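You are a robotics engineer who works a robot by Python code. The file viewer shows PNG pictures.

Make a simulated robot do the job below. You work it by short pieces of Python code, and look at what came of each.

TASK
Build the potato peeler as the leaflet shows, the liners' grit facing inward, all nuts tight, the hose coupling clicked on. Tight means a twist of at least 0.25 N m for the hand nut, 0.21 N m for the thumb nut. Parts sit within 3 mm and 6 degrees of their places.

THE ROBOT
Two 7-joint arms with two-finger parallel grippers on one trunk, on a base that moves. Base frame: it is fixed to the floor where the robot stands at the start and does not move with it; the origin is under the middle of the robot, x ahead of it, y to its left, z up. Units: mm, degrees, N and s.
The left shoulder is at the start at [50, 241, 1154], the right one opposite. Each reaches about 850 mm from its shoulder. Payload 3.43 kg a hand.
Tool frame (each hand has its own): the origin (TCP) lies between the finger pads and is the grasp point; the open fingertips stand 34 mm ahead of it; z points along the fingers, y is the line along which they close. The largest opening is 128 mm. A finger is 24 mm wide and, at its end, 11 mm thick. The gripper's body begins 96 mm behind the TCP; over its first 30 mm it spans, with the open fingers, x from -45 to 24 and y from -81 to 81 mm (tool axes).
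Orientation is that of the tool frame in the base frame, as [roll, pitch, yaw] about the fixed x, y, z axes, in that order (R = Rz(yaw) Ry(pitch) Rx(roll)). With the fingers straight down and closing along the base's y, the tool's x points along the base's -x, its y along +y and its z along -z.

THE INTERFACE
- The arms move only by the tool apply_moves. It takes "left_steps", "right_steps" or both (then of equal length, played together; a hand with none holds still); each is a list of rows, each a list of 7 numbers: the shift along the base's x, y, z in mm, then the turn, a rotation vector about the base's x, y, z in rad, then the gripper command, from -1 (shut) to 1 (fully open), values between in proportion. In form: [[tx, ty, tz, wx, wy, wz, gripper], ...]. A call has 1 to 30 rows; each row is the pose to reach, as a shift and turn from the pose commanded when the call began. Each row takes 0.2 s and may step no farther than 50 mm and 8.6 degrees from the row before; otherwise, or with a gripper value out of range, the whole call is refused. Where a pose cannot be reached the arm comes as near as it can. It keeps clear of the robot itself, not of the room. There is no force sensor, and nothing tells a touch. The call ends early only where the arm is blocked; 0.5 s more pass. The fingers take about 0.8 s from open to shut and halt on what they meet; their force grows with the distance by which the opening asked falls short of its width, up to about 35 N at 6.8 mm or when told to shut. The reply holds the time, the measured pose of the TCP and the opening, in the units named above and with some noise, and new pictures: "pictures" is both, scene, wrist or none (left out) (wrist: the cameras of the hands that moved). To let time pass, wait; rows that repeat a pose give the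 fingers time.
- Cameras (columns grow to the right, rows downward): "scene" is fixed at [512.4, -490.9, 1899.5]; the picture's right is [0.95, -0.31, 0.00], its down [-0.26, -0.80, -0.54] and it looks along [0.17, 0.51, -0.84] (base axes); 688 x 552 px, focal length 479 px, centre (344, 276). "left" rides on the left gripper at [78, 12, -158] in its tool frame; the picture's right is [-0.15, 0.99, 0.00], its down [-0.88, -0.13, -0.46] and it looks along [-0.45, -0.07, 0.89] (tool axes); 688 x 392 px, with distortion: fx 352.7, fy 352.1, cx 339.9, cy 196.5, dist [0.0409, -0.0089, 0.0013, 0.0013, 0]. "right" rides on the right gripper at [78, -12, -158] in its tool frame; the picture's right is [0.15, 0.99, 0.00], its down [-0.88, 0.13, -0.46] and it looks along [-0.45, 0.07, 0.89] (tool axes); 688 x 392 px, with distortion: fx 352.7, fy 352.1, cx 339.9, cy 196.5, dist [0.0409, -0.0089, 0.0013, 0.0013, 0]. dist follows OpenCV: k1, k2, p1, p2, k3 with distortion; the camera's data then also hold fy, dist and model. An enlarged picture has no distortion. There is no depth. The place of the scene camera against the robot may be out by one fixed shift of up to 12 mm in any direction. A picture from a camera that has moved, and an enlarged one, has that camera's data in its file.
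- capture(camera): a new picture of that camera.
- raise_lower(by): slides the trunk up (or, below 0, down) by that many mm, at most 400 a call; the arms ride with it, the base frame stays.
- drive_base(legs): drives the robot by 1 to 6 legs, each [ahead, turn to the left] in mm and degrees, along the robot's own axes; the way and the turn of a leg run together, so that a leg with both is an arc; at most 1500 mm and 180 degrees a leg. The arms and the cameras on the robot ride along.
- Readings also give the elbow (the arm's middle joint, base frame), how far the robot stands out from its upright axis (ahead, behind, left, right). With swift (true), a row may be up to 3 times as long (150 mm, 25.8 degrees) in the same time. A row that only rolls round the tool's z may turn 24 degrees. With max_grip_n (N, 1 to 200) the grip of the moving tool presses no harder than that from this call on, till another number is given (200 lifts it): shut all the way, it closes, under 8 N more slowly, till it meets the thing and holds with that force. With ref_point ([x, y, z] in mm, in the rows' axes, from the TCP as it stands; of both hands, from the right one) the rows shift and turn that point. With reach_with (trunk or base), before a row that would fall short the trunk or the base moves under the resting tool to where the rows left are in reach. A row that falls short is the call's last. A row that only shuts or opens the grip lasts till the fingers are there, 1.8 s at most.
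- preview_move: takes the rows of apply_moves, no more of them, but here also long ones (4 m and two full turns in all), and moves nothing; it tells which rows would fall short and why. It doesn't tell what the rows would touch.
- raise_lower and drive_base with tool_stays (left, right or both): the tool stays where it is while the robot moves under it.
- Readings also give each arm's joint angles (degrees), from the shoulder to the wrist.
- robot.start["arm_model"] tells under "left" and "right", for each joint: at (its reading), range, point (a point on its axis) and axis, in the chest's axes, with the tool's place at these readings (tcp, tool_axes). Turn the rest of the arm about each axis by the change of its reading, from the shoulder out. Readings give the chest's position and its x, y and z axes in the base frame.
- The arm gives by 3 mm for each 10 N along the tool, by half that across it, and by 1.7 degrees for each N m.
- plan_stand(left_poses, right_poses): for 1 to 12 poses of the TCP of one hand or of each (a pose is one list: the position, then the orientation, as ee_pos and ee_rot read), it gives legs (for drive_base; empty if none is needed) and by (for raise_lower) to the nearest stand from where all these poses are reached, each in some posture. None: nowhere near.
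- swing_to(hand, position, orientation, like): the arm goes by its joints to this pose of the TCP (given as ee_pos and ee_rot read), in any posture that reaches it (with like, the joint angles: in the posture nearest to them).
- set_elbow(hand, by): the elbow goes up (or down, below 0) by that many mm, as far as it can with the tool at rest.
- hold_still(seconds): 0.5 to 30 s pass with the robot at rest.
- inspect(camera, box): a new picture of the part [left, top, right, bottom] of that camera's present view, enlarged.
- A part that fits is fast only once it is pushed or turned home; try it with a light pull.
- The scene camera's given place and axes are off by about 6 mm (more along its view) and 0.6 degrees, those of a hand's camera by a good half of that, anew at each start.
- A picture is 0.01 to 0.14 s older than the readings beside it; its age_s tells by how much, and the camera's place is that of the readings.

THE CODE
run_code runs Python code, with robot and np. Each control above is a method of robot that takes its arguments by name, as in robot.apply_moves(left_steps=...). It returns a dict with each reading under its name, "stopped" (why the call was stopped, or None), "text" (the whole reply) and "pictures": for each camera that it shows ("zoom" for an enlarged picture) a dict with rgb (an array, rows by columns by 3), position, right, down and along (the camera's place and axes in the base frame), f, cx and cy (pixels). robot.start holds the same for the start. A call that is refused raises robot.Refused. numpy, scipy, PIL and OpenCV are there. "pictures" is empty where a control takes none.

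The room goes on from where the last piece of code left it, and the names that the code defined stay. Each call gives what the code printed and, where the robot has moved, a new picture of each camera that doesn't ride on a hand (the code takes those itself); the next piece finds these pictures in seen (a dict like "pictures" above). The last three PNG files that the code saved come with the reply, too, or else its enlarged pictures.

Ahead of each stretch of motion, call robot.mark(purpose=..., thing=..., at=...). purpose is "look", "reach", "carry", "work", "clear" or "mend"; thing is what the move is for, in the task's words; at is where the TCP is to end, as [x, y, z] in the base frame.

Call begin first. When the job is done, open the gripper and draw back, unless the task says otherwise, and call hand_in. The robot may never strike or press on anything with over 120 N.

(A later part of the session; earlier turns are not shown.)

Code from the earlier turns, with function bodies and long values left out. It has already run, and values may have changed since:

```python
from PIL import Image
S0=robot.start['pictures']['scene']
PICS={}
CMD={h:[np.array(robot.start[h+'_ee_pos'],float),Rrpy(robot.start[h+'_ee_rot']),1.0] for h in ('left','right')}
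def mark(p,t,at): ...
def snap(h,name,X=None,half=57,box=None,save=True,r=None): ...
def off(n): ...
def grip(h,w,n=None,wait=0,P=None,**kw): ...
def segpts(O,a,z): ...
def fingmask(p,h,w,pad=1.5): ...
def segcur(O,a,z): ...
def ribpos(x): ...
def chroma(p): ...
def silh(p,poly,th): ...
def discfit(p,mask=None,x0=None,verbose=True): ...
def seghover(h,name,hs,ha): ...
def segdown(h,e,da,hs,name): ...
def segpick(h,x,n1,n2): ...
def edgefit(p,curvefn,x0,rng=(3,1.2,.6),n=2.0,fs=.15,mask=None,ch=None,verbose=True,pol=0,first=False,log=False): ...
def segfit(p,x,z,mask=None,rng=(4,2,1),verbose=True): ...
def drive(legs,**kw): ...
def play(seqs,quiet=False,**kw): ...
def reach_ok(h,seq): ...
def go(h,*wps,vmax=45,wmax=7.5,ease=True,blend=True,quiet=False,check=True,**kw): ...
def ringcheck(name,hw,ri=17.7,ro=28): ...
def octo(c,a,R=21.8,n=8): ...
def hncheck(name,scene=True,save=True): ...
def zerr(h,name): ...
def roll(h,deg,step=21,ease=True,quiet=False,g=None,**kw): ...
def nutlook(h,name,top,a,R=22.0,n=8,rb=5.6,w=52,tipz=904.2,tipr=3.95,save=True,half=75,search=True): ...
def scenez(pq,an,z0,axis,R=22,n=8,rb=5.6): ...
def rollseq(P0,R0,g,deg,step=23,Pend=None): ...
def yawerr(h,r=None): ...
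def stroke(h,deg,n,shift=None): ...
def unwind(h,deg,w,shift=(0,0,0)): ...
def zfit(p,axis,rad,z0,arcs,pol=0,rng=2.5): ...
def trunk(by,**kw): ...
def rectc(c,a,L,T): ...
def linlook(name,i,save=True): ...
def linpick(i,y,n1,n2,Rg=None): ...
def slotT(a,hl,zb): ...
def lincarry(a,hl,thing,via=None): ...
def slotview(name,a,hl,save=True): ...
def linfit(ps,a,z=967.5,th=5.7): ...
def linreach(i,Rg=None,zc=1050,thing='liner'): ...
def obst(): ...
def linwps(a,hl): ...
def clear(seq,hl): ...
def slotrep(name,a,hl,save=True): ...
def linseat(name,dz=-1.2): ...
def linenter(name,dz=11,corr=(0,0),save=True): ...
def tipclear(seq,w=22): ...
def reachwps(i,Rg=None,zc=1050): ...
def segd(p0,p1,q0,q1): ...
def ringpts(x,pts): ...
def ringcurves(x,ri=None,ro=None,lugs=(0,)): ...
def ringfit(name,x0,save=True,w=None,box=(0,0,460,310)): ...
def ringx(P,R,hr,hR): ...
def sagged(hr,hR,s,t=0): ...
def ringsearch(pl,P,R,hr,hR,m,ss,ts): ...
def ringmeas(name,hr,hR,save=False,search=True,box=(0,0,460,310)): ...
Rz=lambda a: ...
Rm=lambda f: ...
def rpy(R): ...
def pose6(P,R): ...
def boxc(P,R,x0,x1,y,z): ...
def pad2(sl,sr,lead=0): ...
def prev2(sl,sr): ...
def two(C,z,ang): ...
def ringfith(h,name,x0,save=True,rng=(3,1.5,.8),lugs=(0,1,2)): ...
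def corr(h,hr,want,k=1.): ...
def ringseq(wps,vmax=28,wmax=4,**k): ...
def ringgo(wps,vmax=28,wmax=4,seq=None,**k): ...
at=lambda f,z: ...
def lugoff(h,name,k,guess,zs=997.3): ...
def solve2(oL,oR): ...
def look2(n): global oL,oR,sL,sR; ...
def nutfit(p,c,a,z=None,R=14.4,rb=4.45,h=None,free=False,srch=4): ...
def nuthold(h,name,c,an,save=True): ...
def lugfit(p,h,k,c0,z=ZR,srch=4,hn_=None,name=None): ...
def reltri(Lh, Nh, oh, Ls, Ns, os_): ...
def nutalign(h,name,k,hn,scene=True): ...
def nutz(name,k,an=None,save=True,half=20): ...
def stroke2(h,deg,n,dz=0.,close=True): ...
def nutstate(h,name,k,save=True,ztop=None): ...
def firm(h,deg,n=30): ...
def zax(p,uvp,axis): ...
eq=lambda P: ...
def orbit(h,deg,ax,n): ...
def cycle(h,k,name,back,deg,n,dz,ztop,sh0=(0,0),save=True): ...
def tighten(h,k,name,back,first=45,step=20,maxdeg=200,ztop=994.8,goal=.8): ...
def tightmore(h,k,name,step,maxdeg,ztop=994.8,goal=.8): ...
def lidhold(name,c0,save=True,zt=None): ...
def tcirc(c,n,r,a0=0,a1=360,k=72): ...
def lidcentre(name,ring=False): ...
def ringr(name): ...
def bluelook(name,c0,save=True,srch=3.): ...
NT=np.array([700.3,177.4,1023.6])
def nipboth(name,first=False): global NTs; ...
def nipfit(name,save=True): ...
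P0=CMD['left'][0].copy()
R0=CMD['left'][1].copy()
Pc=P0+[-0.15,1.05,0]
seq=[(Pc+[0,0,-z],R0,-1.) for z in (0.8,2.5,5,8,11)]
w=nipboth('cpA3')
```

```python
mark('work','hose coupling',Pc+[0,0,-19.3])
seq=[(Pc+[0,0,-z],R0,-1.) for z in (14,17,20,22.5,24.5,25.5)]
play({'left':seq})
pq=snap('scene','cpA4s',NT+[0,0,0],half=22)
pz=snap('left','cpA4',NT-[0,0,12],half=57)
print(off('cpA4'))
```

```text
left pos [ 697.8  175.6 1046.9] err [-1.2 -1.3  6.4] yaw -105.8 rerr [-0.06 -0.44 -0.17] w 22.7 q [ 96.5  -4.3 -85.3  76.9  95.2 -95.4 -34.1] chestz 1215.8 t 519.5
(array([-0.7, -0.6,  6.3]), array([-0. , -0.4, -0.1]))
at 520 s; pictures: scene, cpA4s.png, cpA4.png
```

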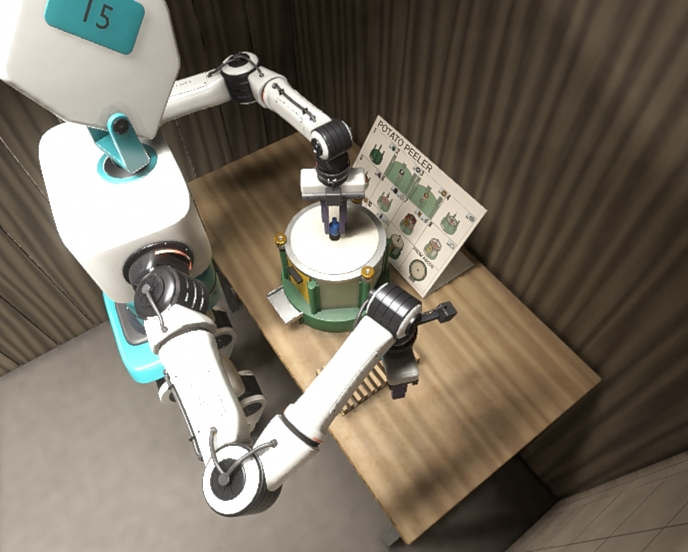

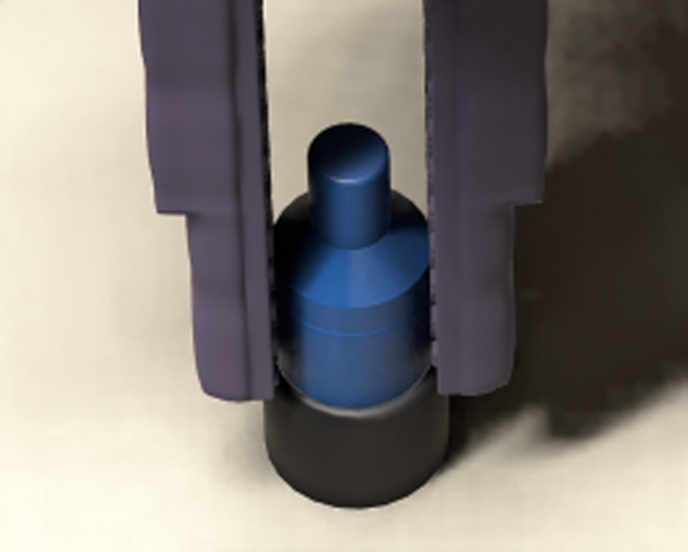

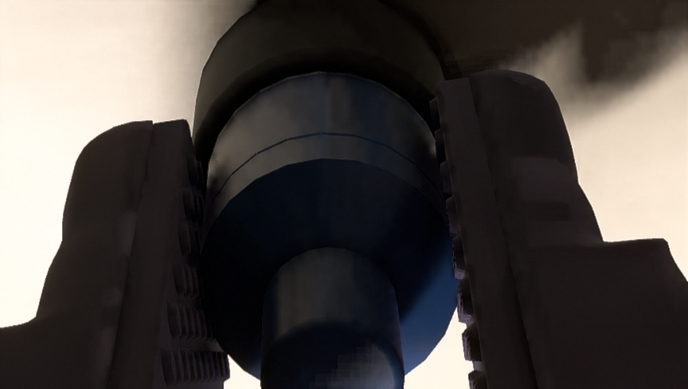

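```python
w=nipboth('cpA5');print(w, off('cpA5'))
pq=snap('scene','cpA5z',NT+[0,0,-12],half=12)
```

```text
fit [698.62, 177.07] mad 0.05 n 22 / 40
coupling bottom [ 698.6  176.6 1006.8] nipple-coupling [0.  0.4] (array([-0.7, -0.6,  6.3]), array([-0. , -0.4, -0.1]))
circle [700.52, 177.2, 1006.82] r 11.90 mad 0.03 n 25
lug-nut [-0.03, 0.29, -0.11] [0.25, 0.2, -0.12] hand only [0.03, 0.43, 0.28]
[ 0.1  0.2 -0.1] (array([-0.7, -0.6,  6.3]), array([-0. , -0.4, -0.1]))
at 520 s; pictures: cpA5.png, cpA5s.png, cpA5z.png
```

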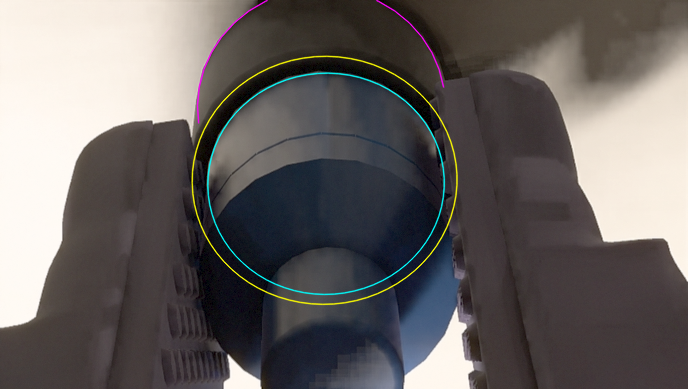

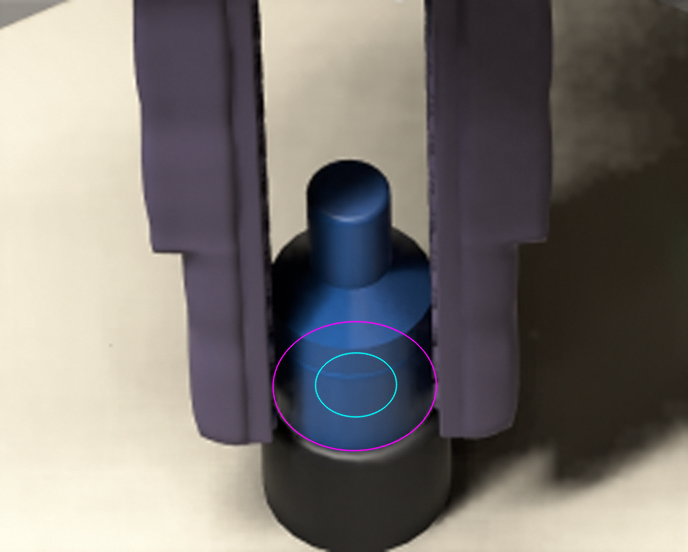

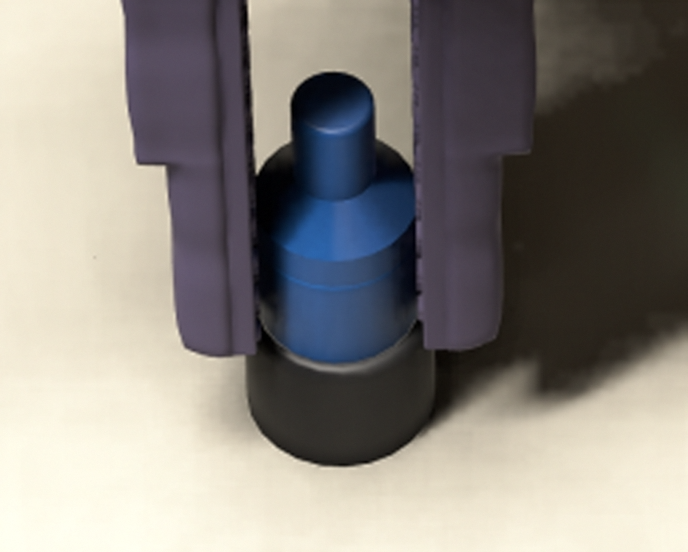

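```python
seq=[(Pc+[0,0,-z],R0,-1.) for z in (28,30.5)]
play({'left':seq})
w=nipboth('cpA6');print(w, off('cpA6'))
```

```text
left pos [ 697.7  175.6 1046.8] err [-1.3 -1.3 11.3] yaw -105.7 rerr [-0.18 -0.51 -0.07] w 22.7 q [ 96.4  -4.3 -85.3  76.9  95.  -95.4 -34.1] chestz 1215.4 t 520.1
fit [698.96, 177.01] mad 0.07 n 20 / 40
coupling bottom [ 698.9  176.5 1006.5] nipple-coupling [0.1 0.5] (array([-0.5, -0.7, 11. ]), array([-0.1, -0.6, -0. ]))
circle [700.56, 177.38, 1006.53] r 11.90 mad 0.04 n 25
lug-nut [-0.0, 0.3, -0.07] [0.27, 0.22, -0.08] hand only [0.09, 0.54, 0.57]
[ 0.1  0.3 -0.1] (array([-0.5, -0.7, 11. ]), array([-0.1, -0.6, -0. ]))
at 520 s; pictures: scene, cpA6.png, cpA6s.png
```

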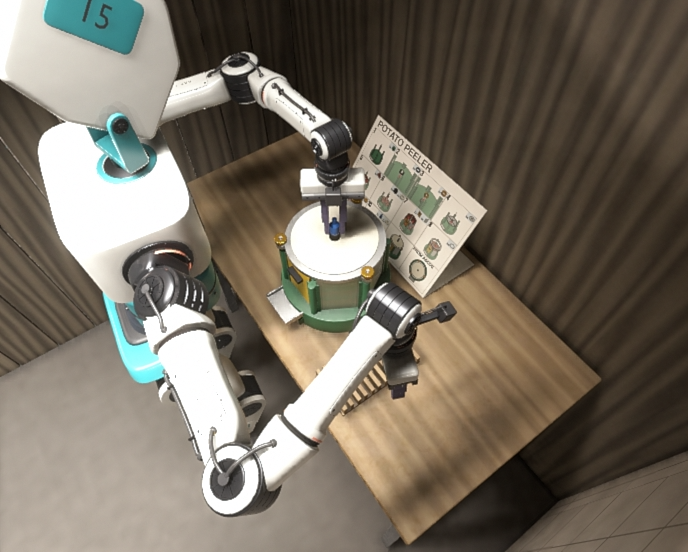

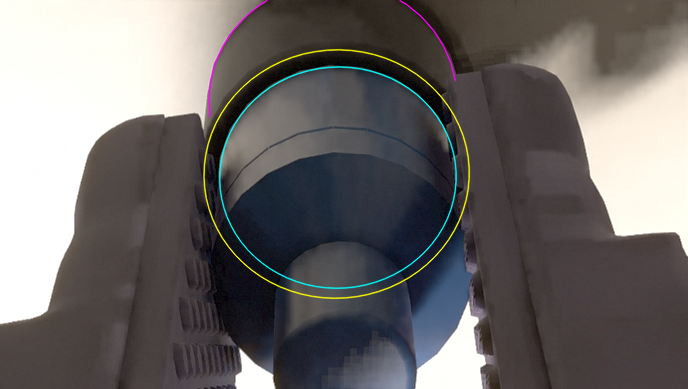

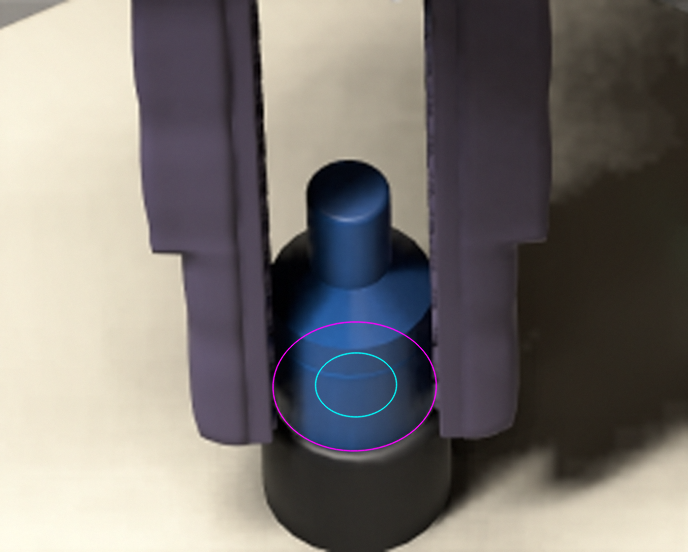

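```python
pb=snap('scene','cpB0',NT+[0,0,-35],half=60)
mark('work','hose coupling',Pc+[0,0,-14.5])
seq=[(Pc+[0,0,-z],R0,-1.) for z in (25,20,16.5,14.3)]
play({'left':seq})
pb1=snap('scene','cpB1',NT+[0,0,-35],half=60)
pq=snap('scene','cpB1z',NT+[0,0,-12],half=12)
pz=snap('left','cpB1h',NT-[0,0,12],half=57,save=False)
print(off('cpB1h'))
```

```text
left pos [ 699.   175.1 1050.6] err [ 0.  -1.8 -1.1] yaw -105.7 rerr [ 0.05 -0.05 -0.07] w 22.7 q [ 96.8  -4.5 -84.7  76.4  95.6 -96.2 -34.4] chestz 1214.9 t 521.3
(array([-0.4, -1.1, -0.5]), array([ 0. , -0. , -0.1]))
at 521 s; pictures: scene, cpB0.png, cpB1.png, cpB1z.png
```

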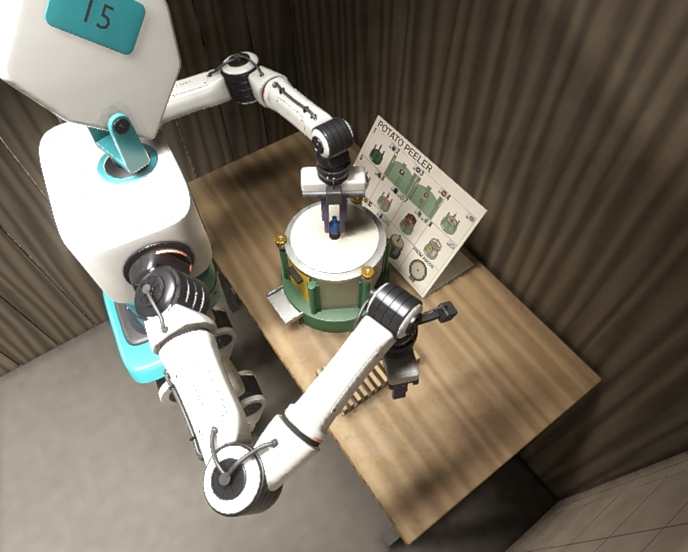

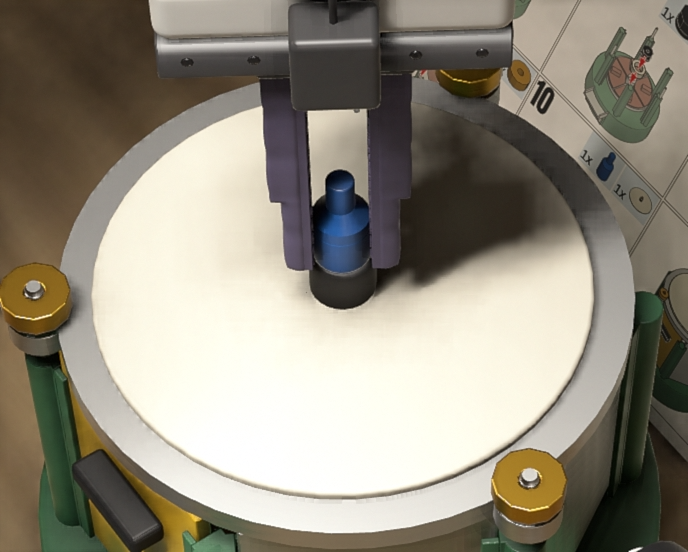

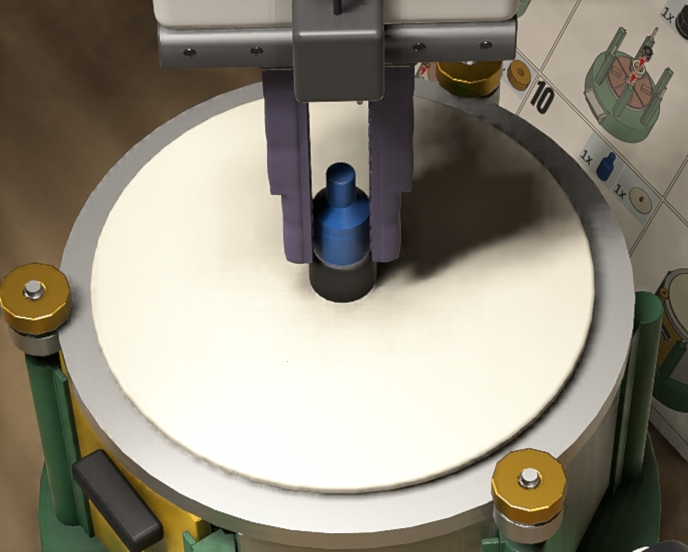

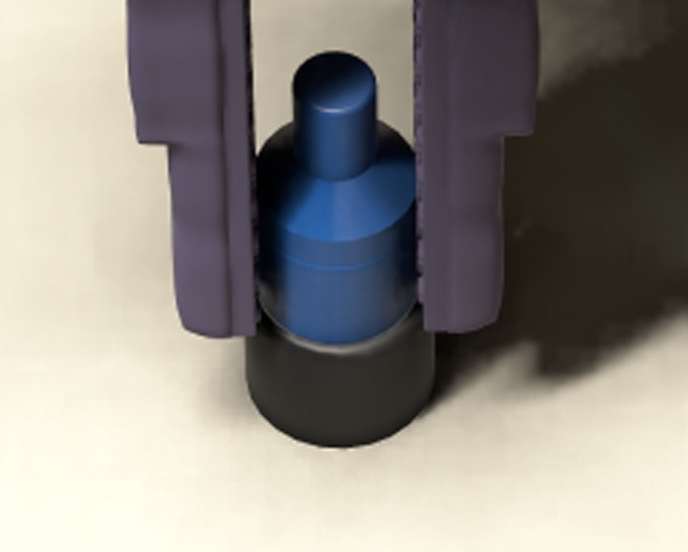

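```python
mark('work','hose coupling',Pc+[0,0,-19.3])
play({'left':[(Pc+[0,0,-z],R0,-1.) for z in (17,19.5,21.5)]})
Pend=np.array([570.,400.,1110.])
mark('clear','hose coupling',Pend)
wps=[(Pc+[0,0,42],None,50),(Pend,None,60)]
grip('left',46,P=Pc+[0,0,-20])
go('left',*wps,vmax=40)
pb=snap('scene','fin1',NT+[0,0,-60],half=80)
pq=snap('scene','fin1z',NT+[0,0,-12],half=12)
```

```text
left pos [ 698.4  176.1 1046.8] err [-0.6 -0.8  2.3] yaw -105.7 rerr [-0.05 -0.03 -0.07] w 22.7 q [ 96.3  -4.3 -85.   76.5  95.2 -95.8 -34.4] chestz 1215.1 t 522.1
left pos [ 698.9  177.5 1045.9] err [-0.1  0.6 -0.1] yaw -105.7 rerr [-0.07 -0.12 -0.07] w 45.7 q [ 96.3  -4.1 -84.9  76.9  95.1 -95.8 -34.3] chestz 1214.9 t 522.9
left pos [ 569.6  401.5 1109.8] err [-0.4  1.5 -0.2] yaw -105.7 rerr [-0.1  -0.22 -0.07] w 59.5 q [ 102.4   42.8  -75.7  123.7  110.6 -103.2  -31.3] chestz 1213.7 t 525.7
at 526 s; pictures: scene, fin1.png, fin1z.png
```

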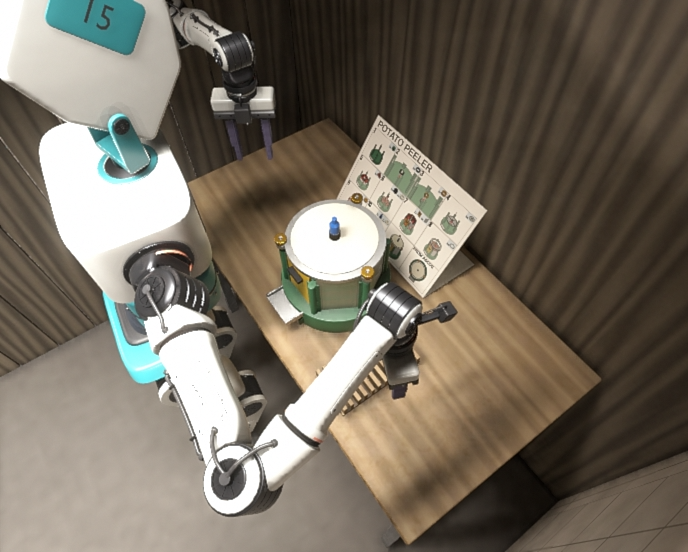

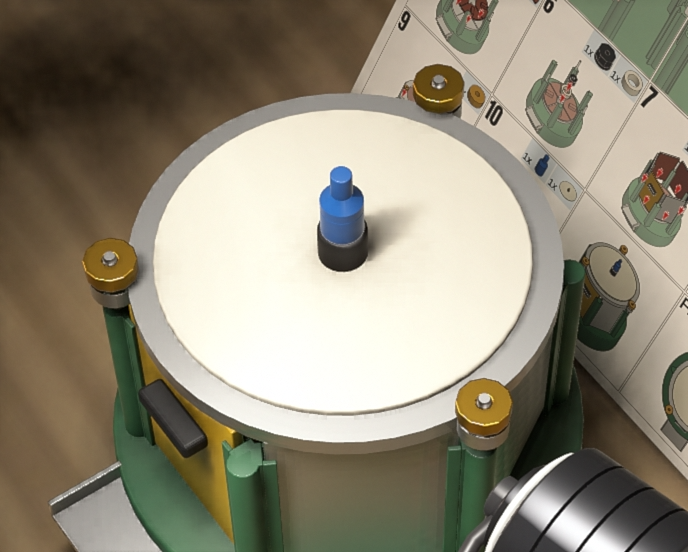

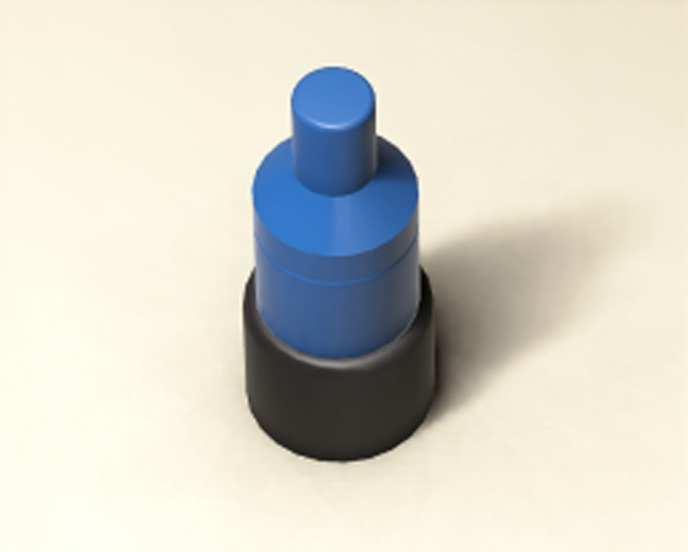

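```python
pb=snap('scene','fin2',NT+[0,0,-35],half=60,save=False)
a=PICS['cpB0']['rgb'];b=PICS['fin2']['rgb']
Image.fromarray(np.hstack([a,b])).save('cmp_lid.png')
s0=robot.start['pictures']['scene']['rgb'] if 'pictures' in robot.start else S0['rgb']
s1=robot.capture(camera='scene')['pictures']['scene']['rgb']
Image.fromarray(np.hstack([s0,s1])).save('cmp_room.png')
pr=robot.capture(camera='right')['pictures']['right']['rgb'];pl=robot.capture(camera='left')['pictures']['left']['rgb']
Image.fromarray(np.hstack([pl,pr])).save('cmp_hands.png')
```

```text
at 526 s; pictures: cmp_lid.png, cmp_room.png, cmp_hands.png
```

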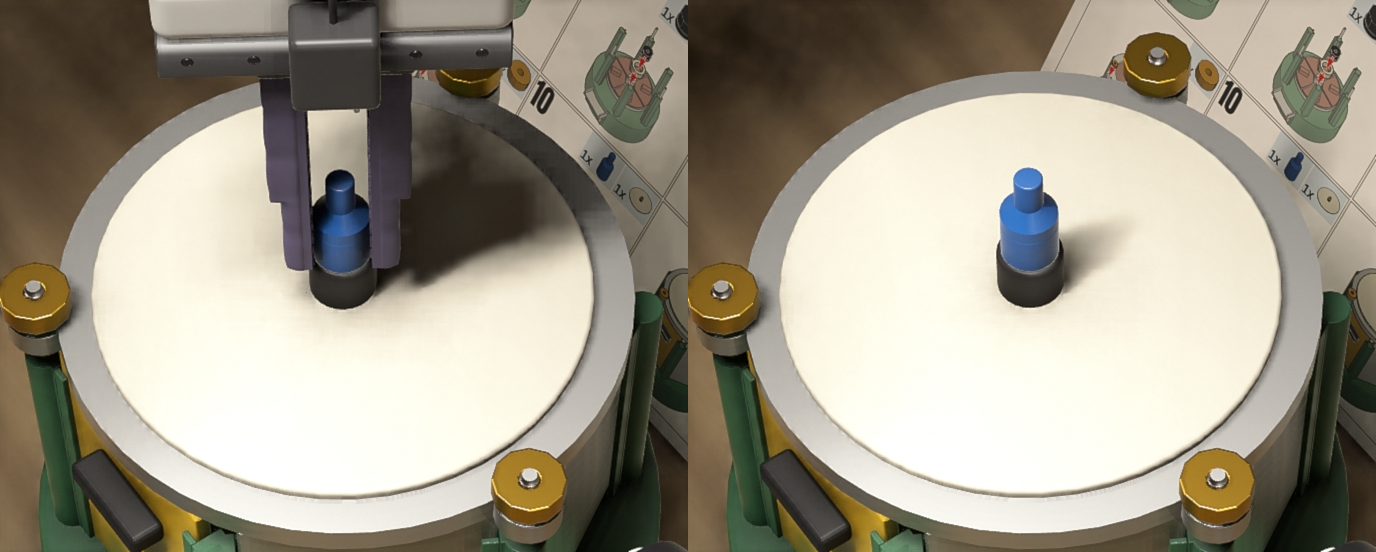

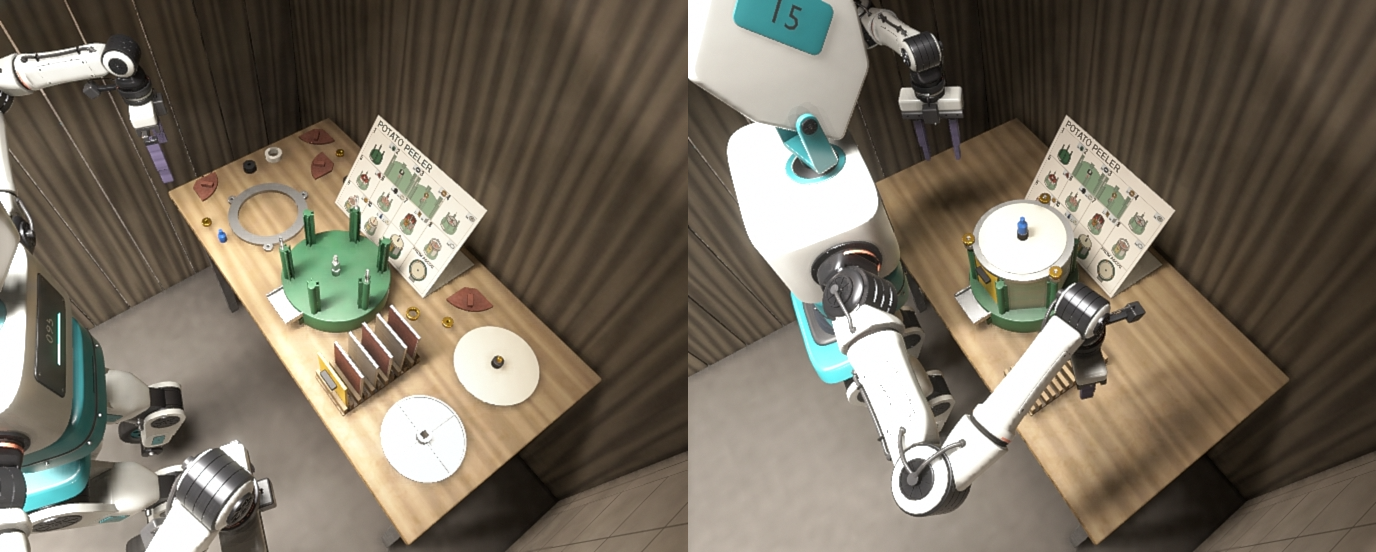

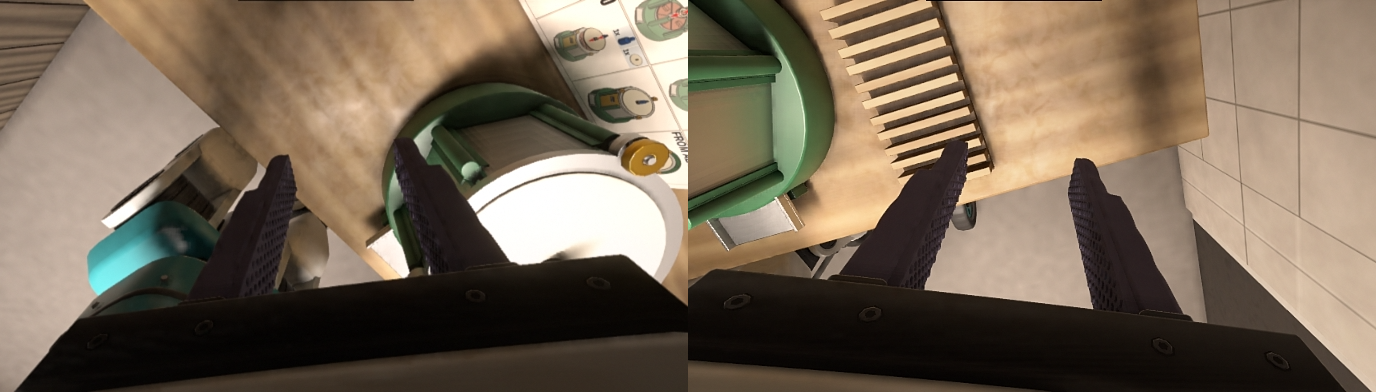

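Request:
hand_in()

```text
Handed in.
```

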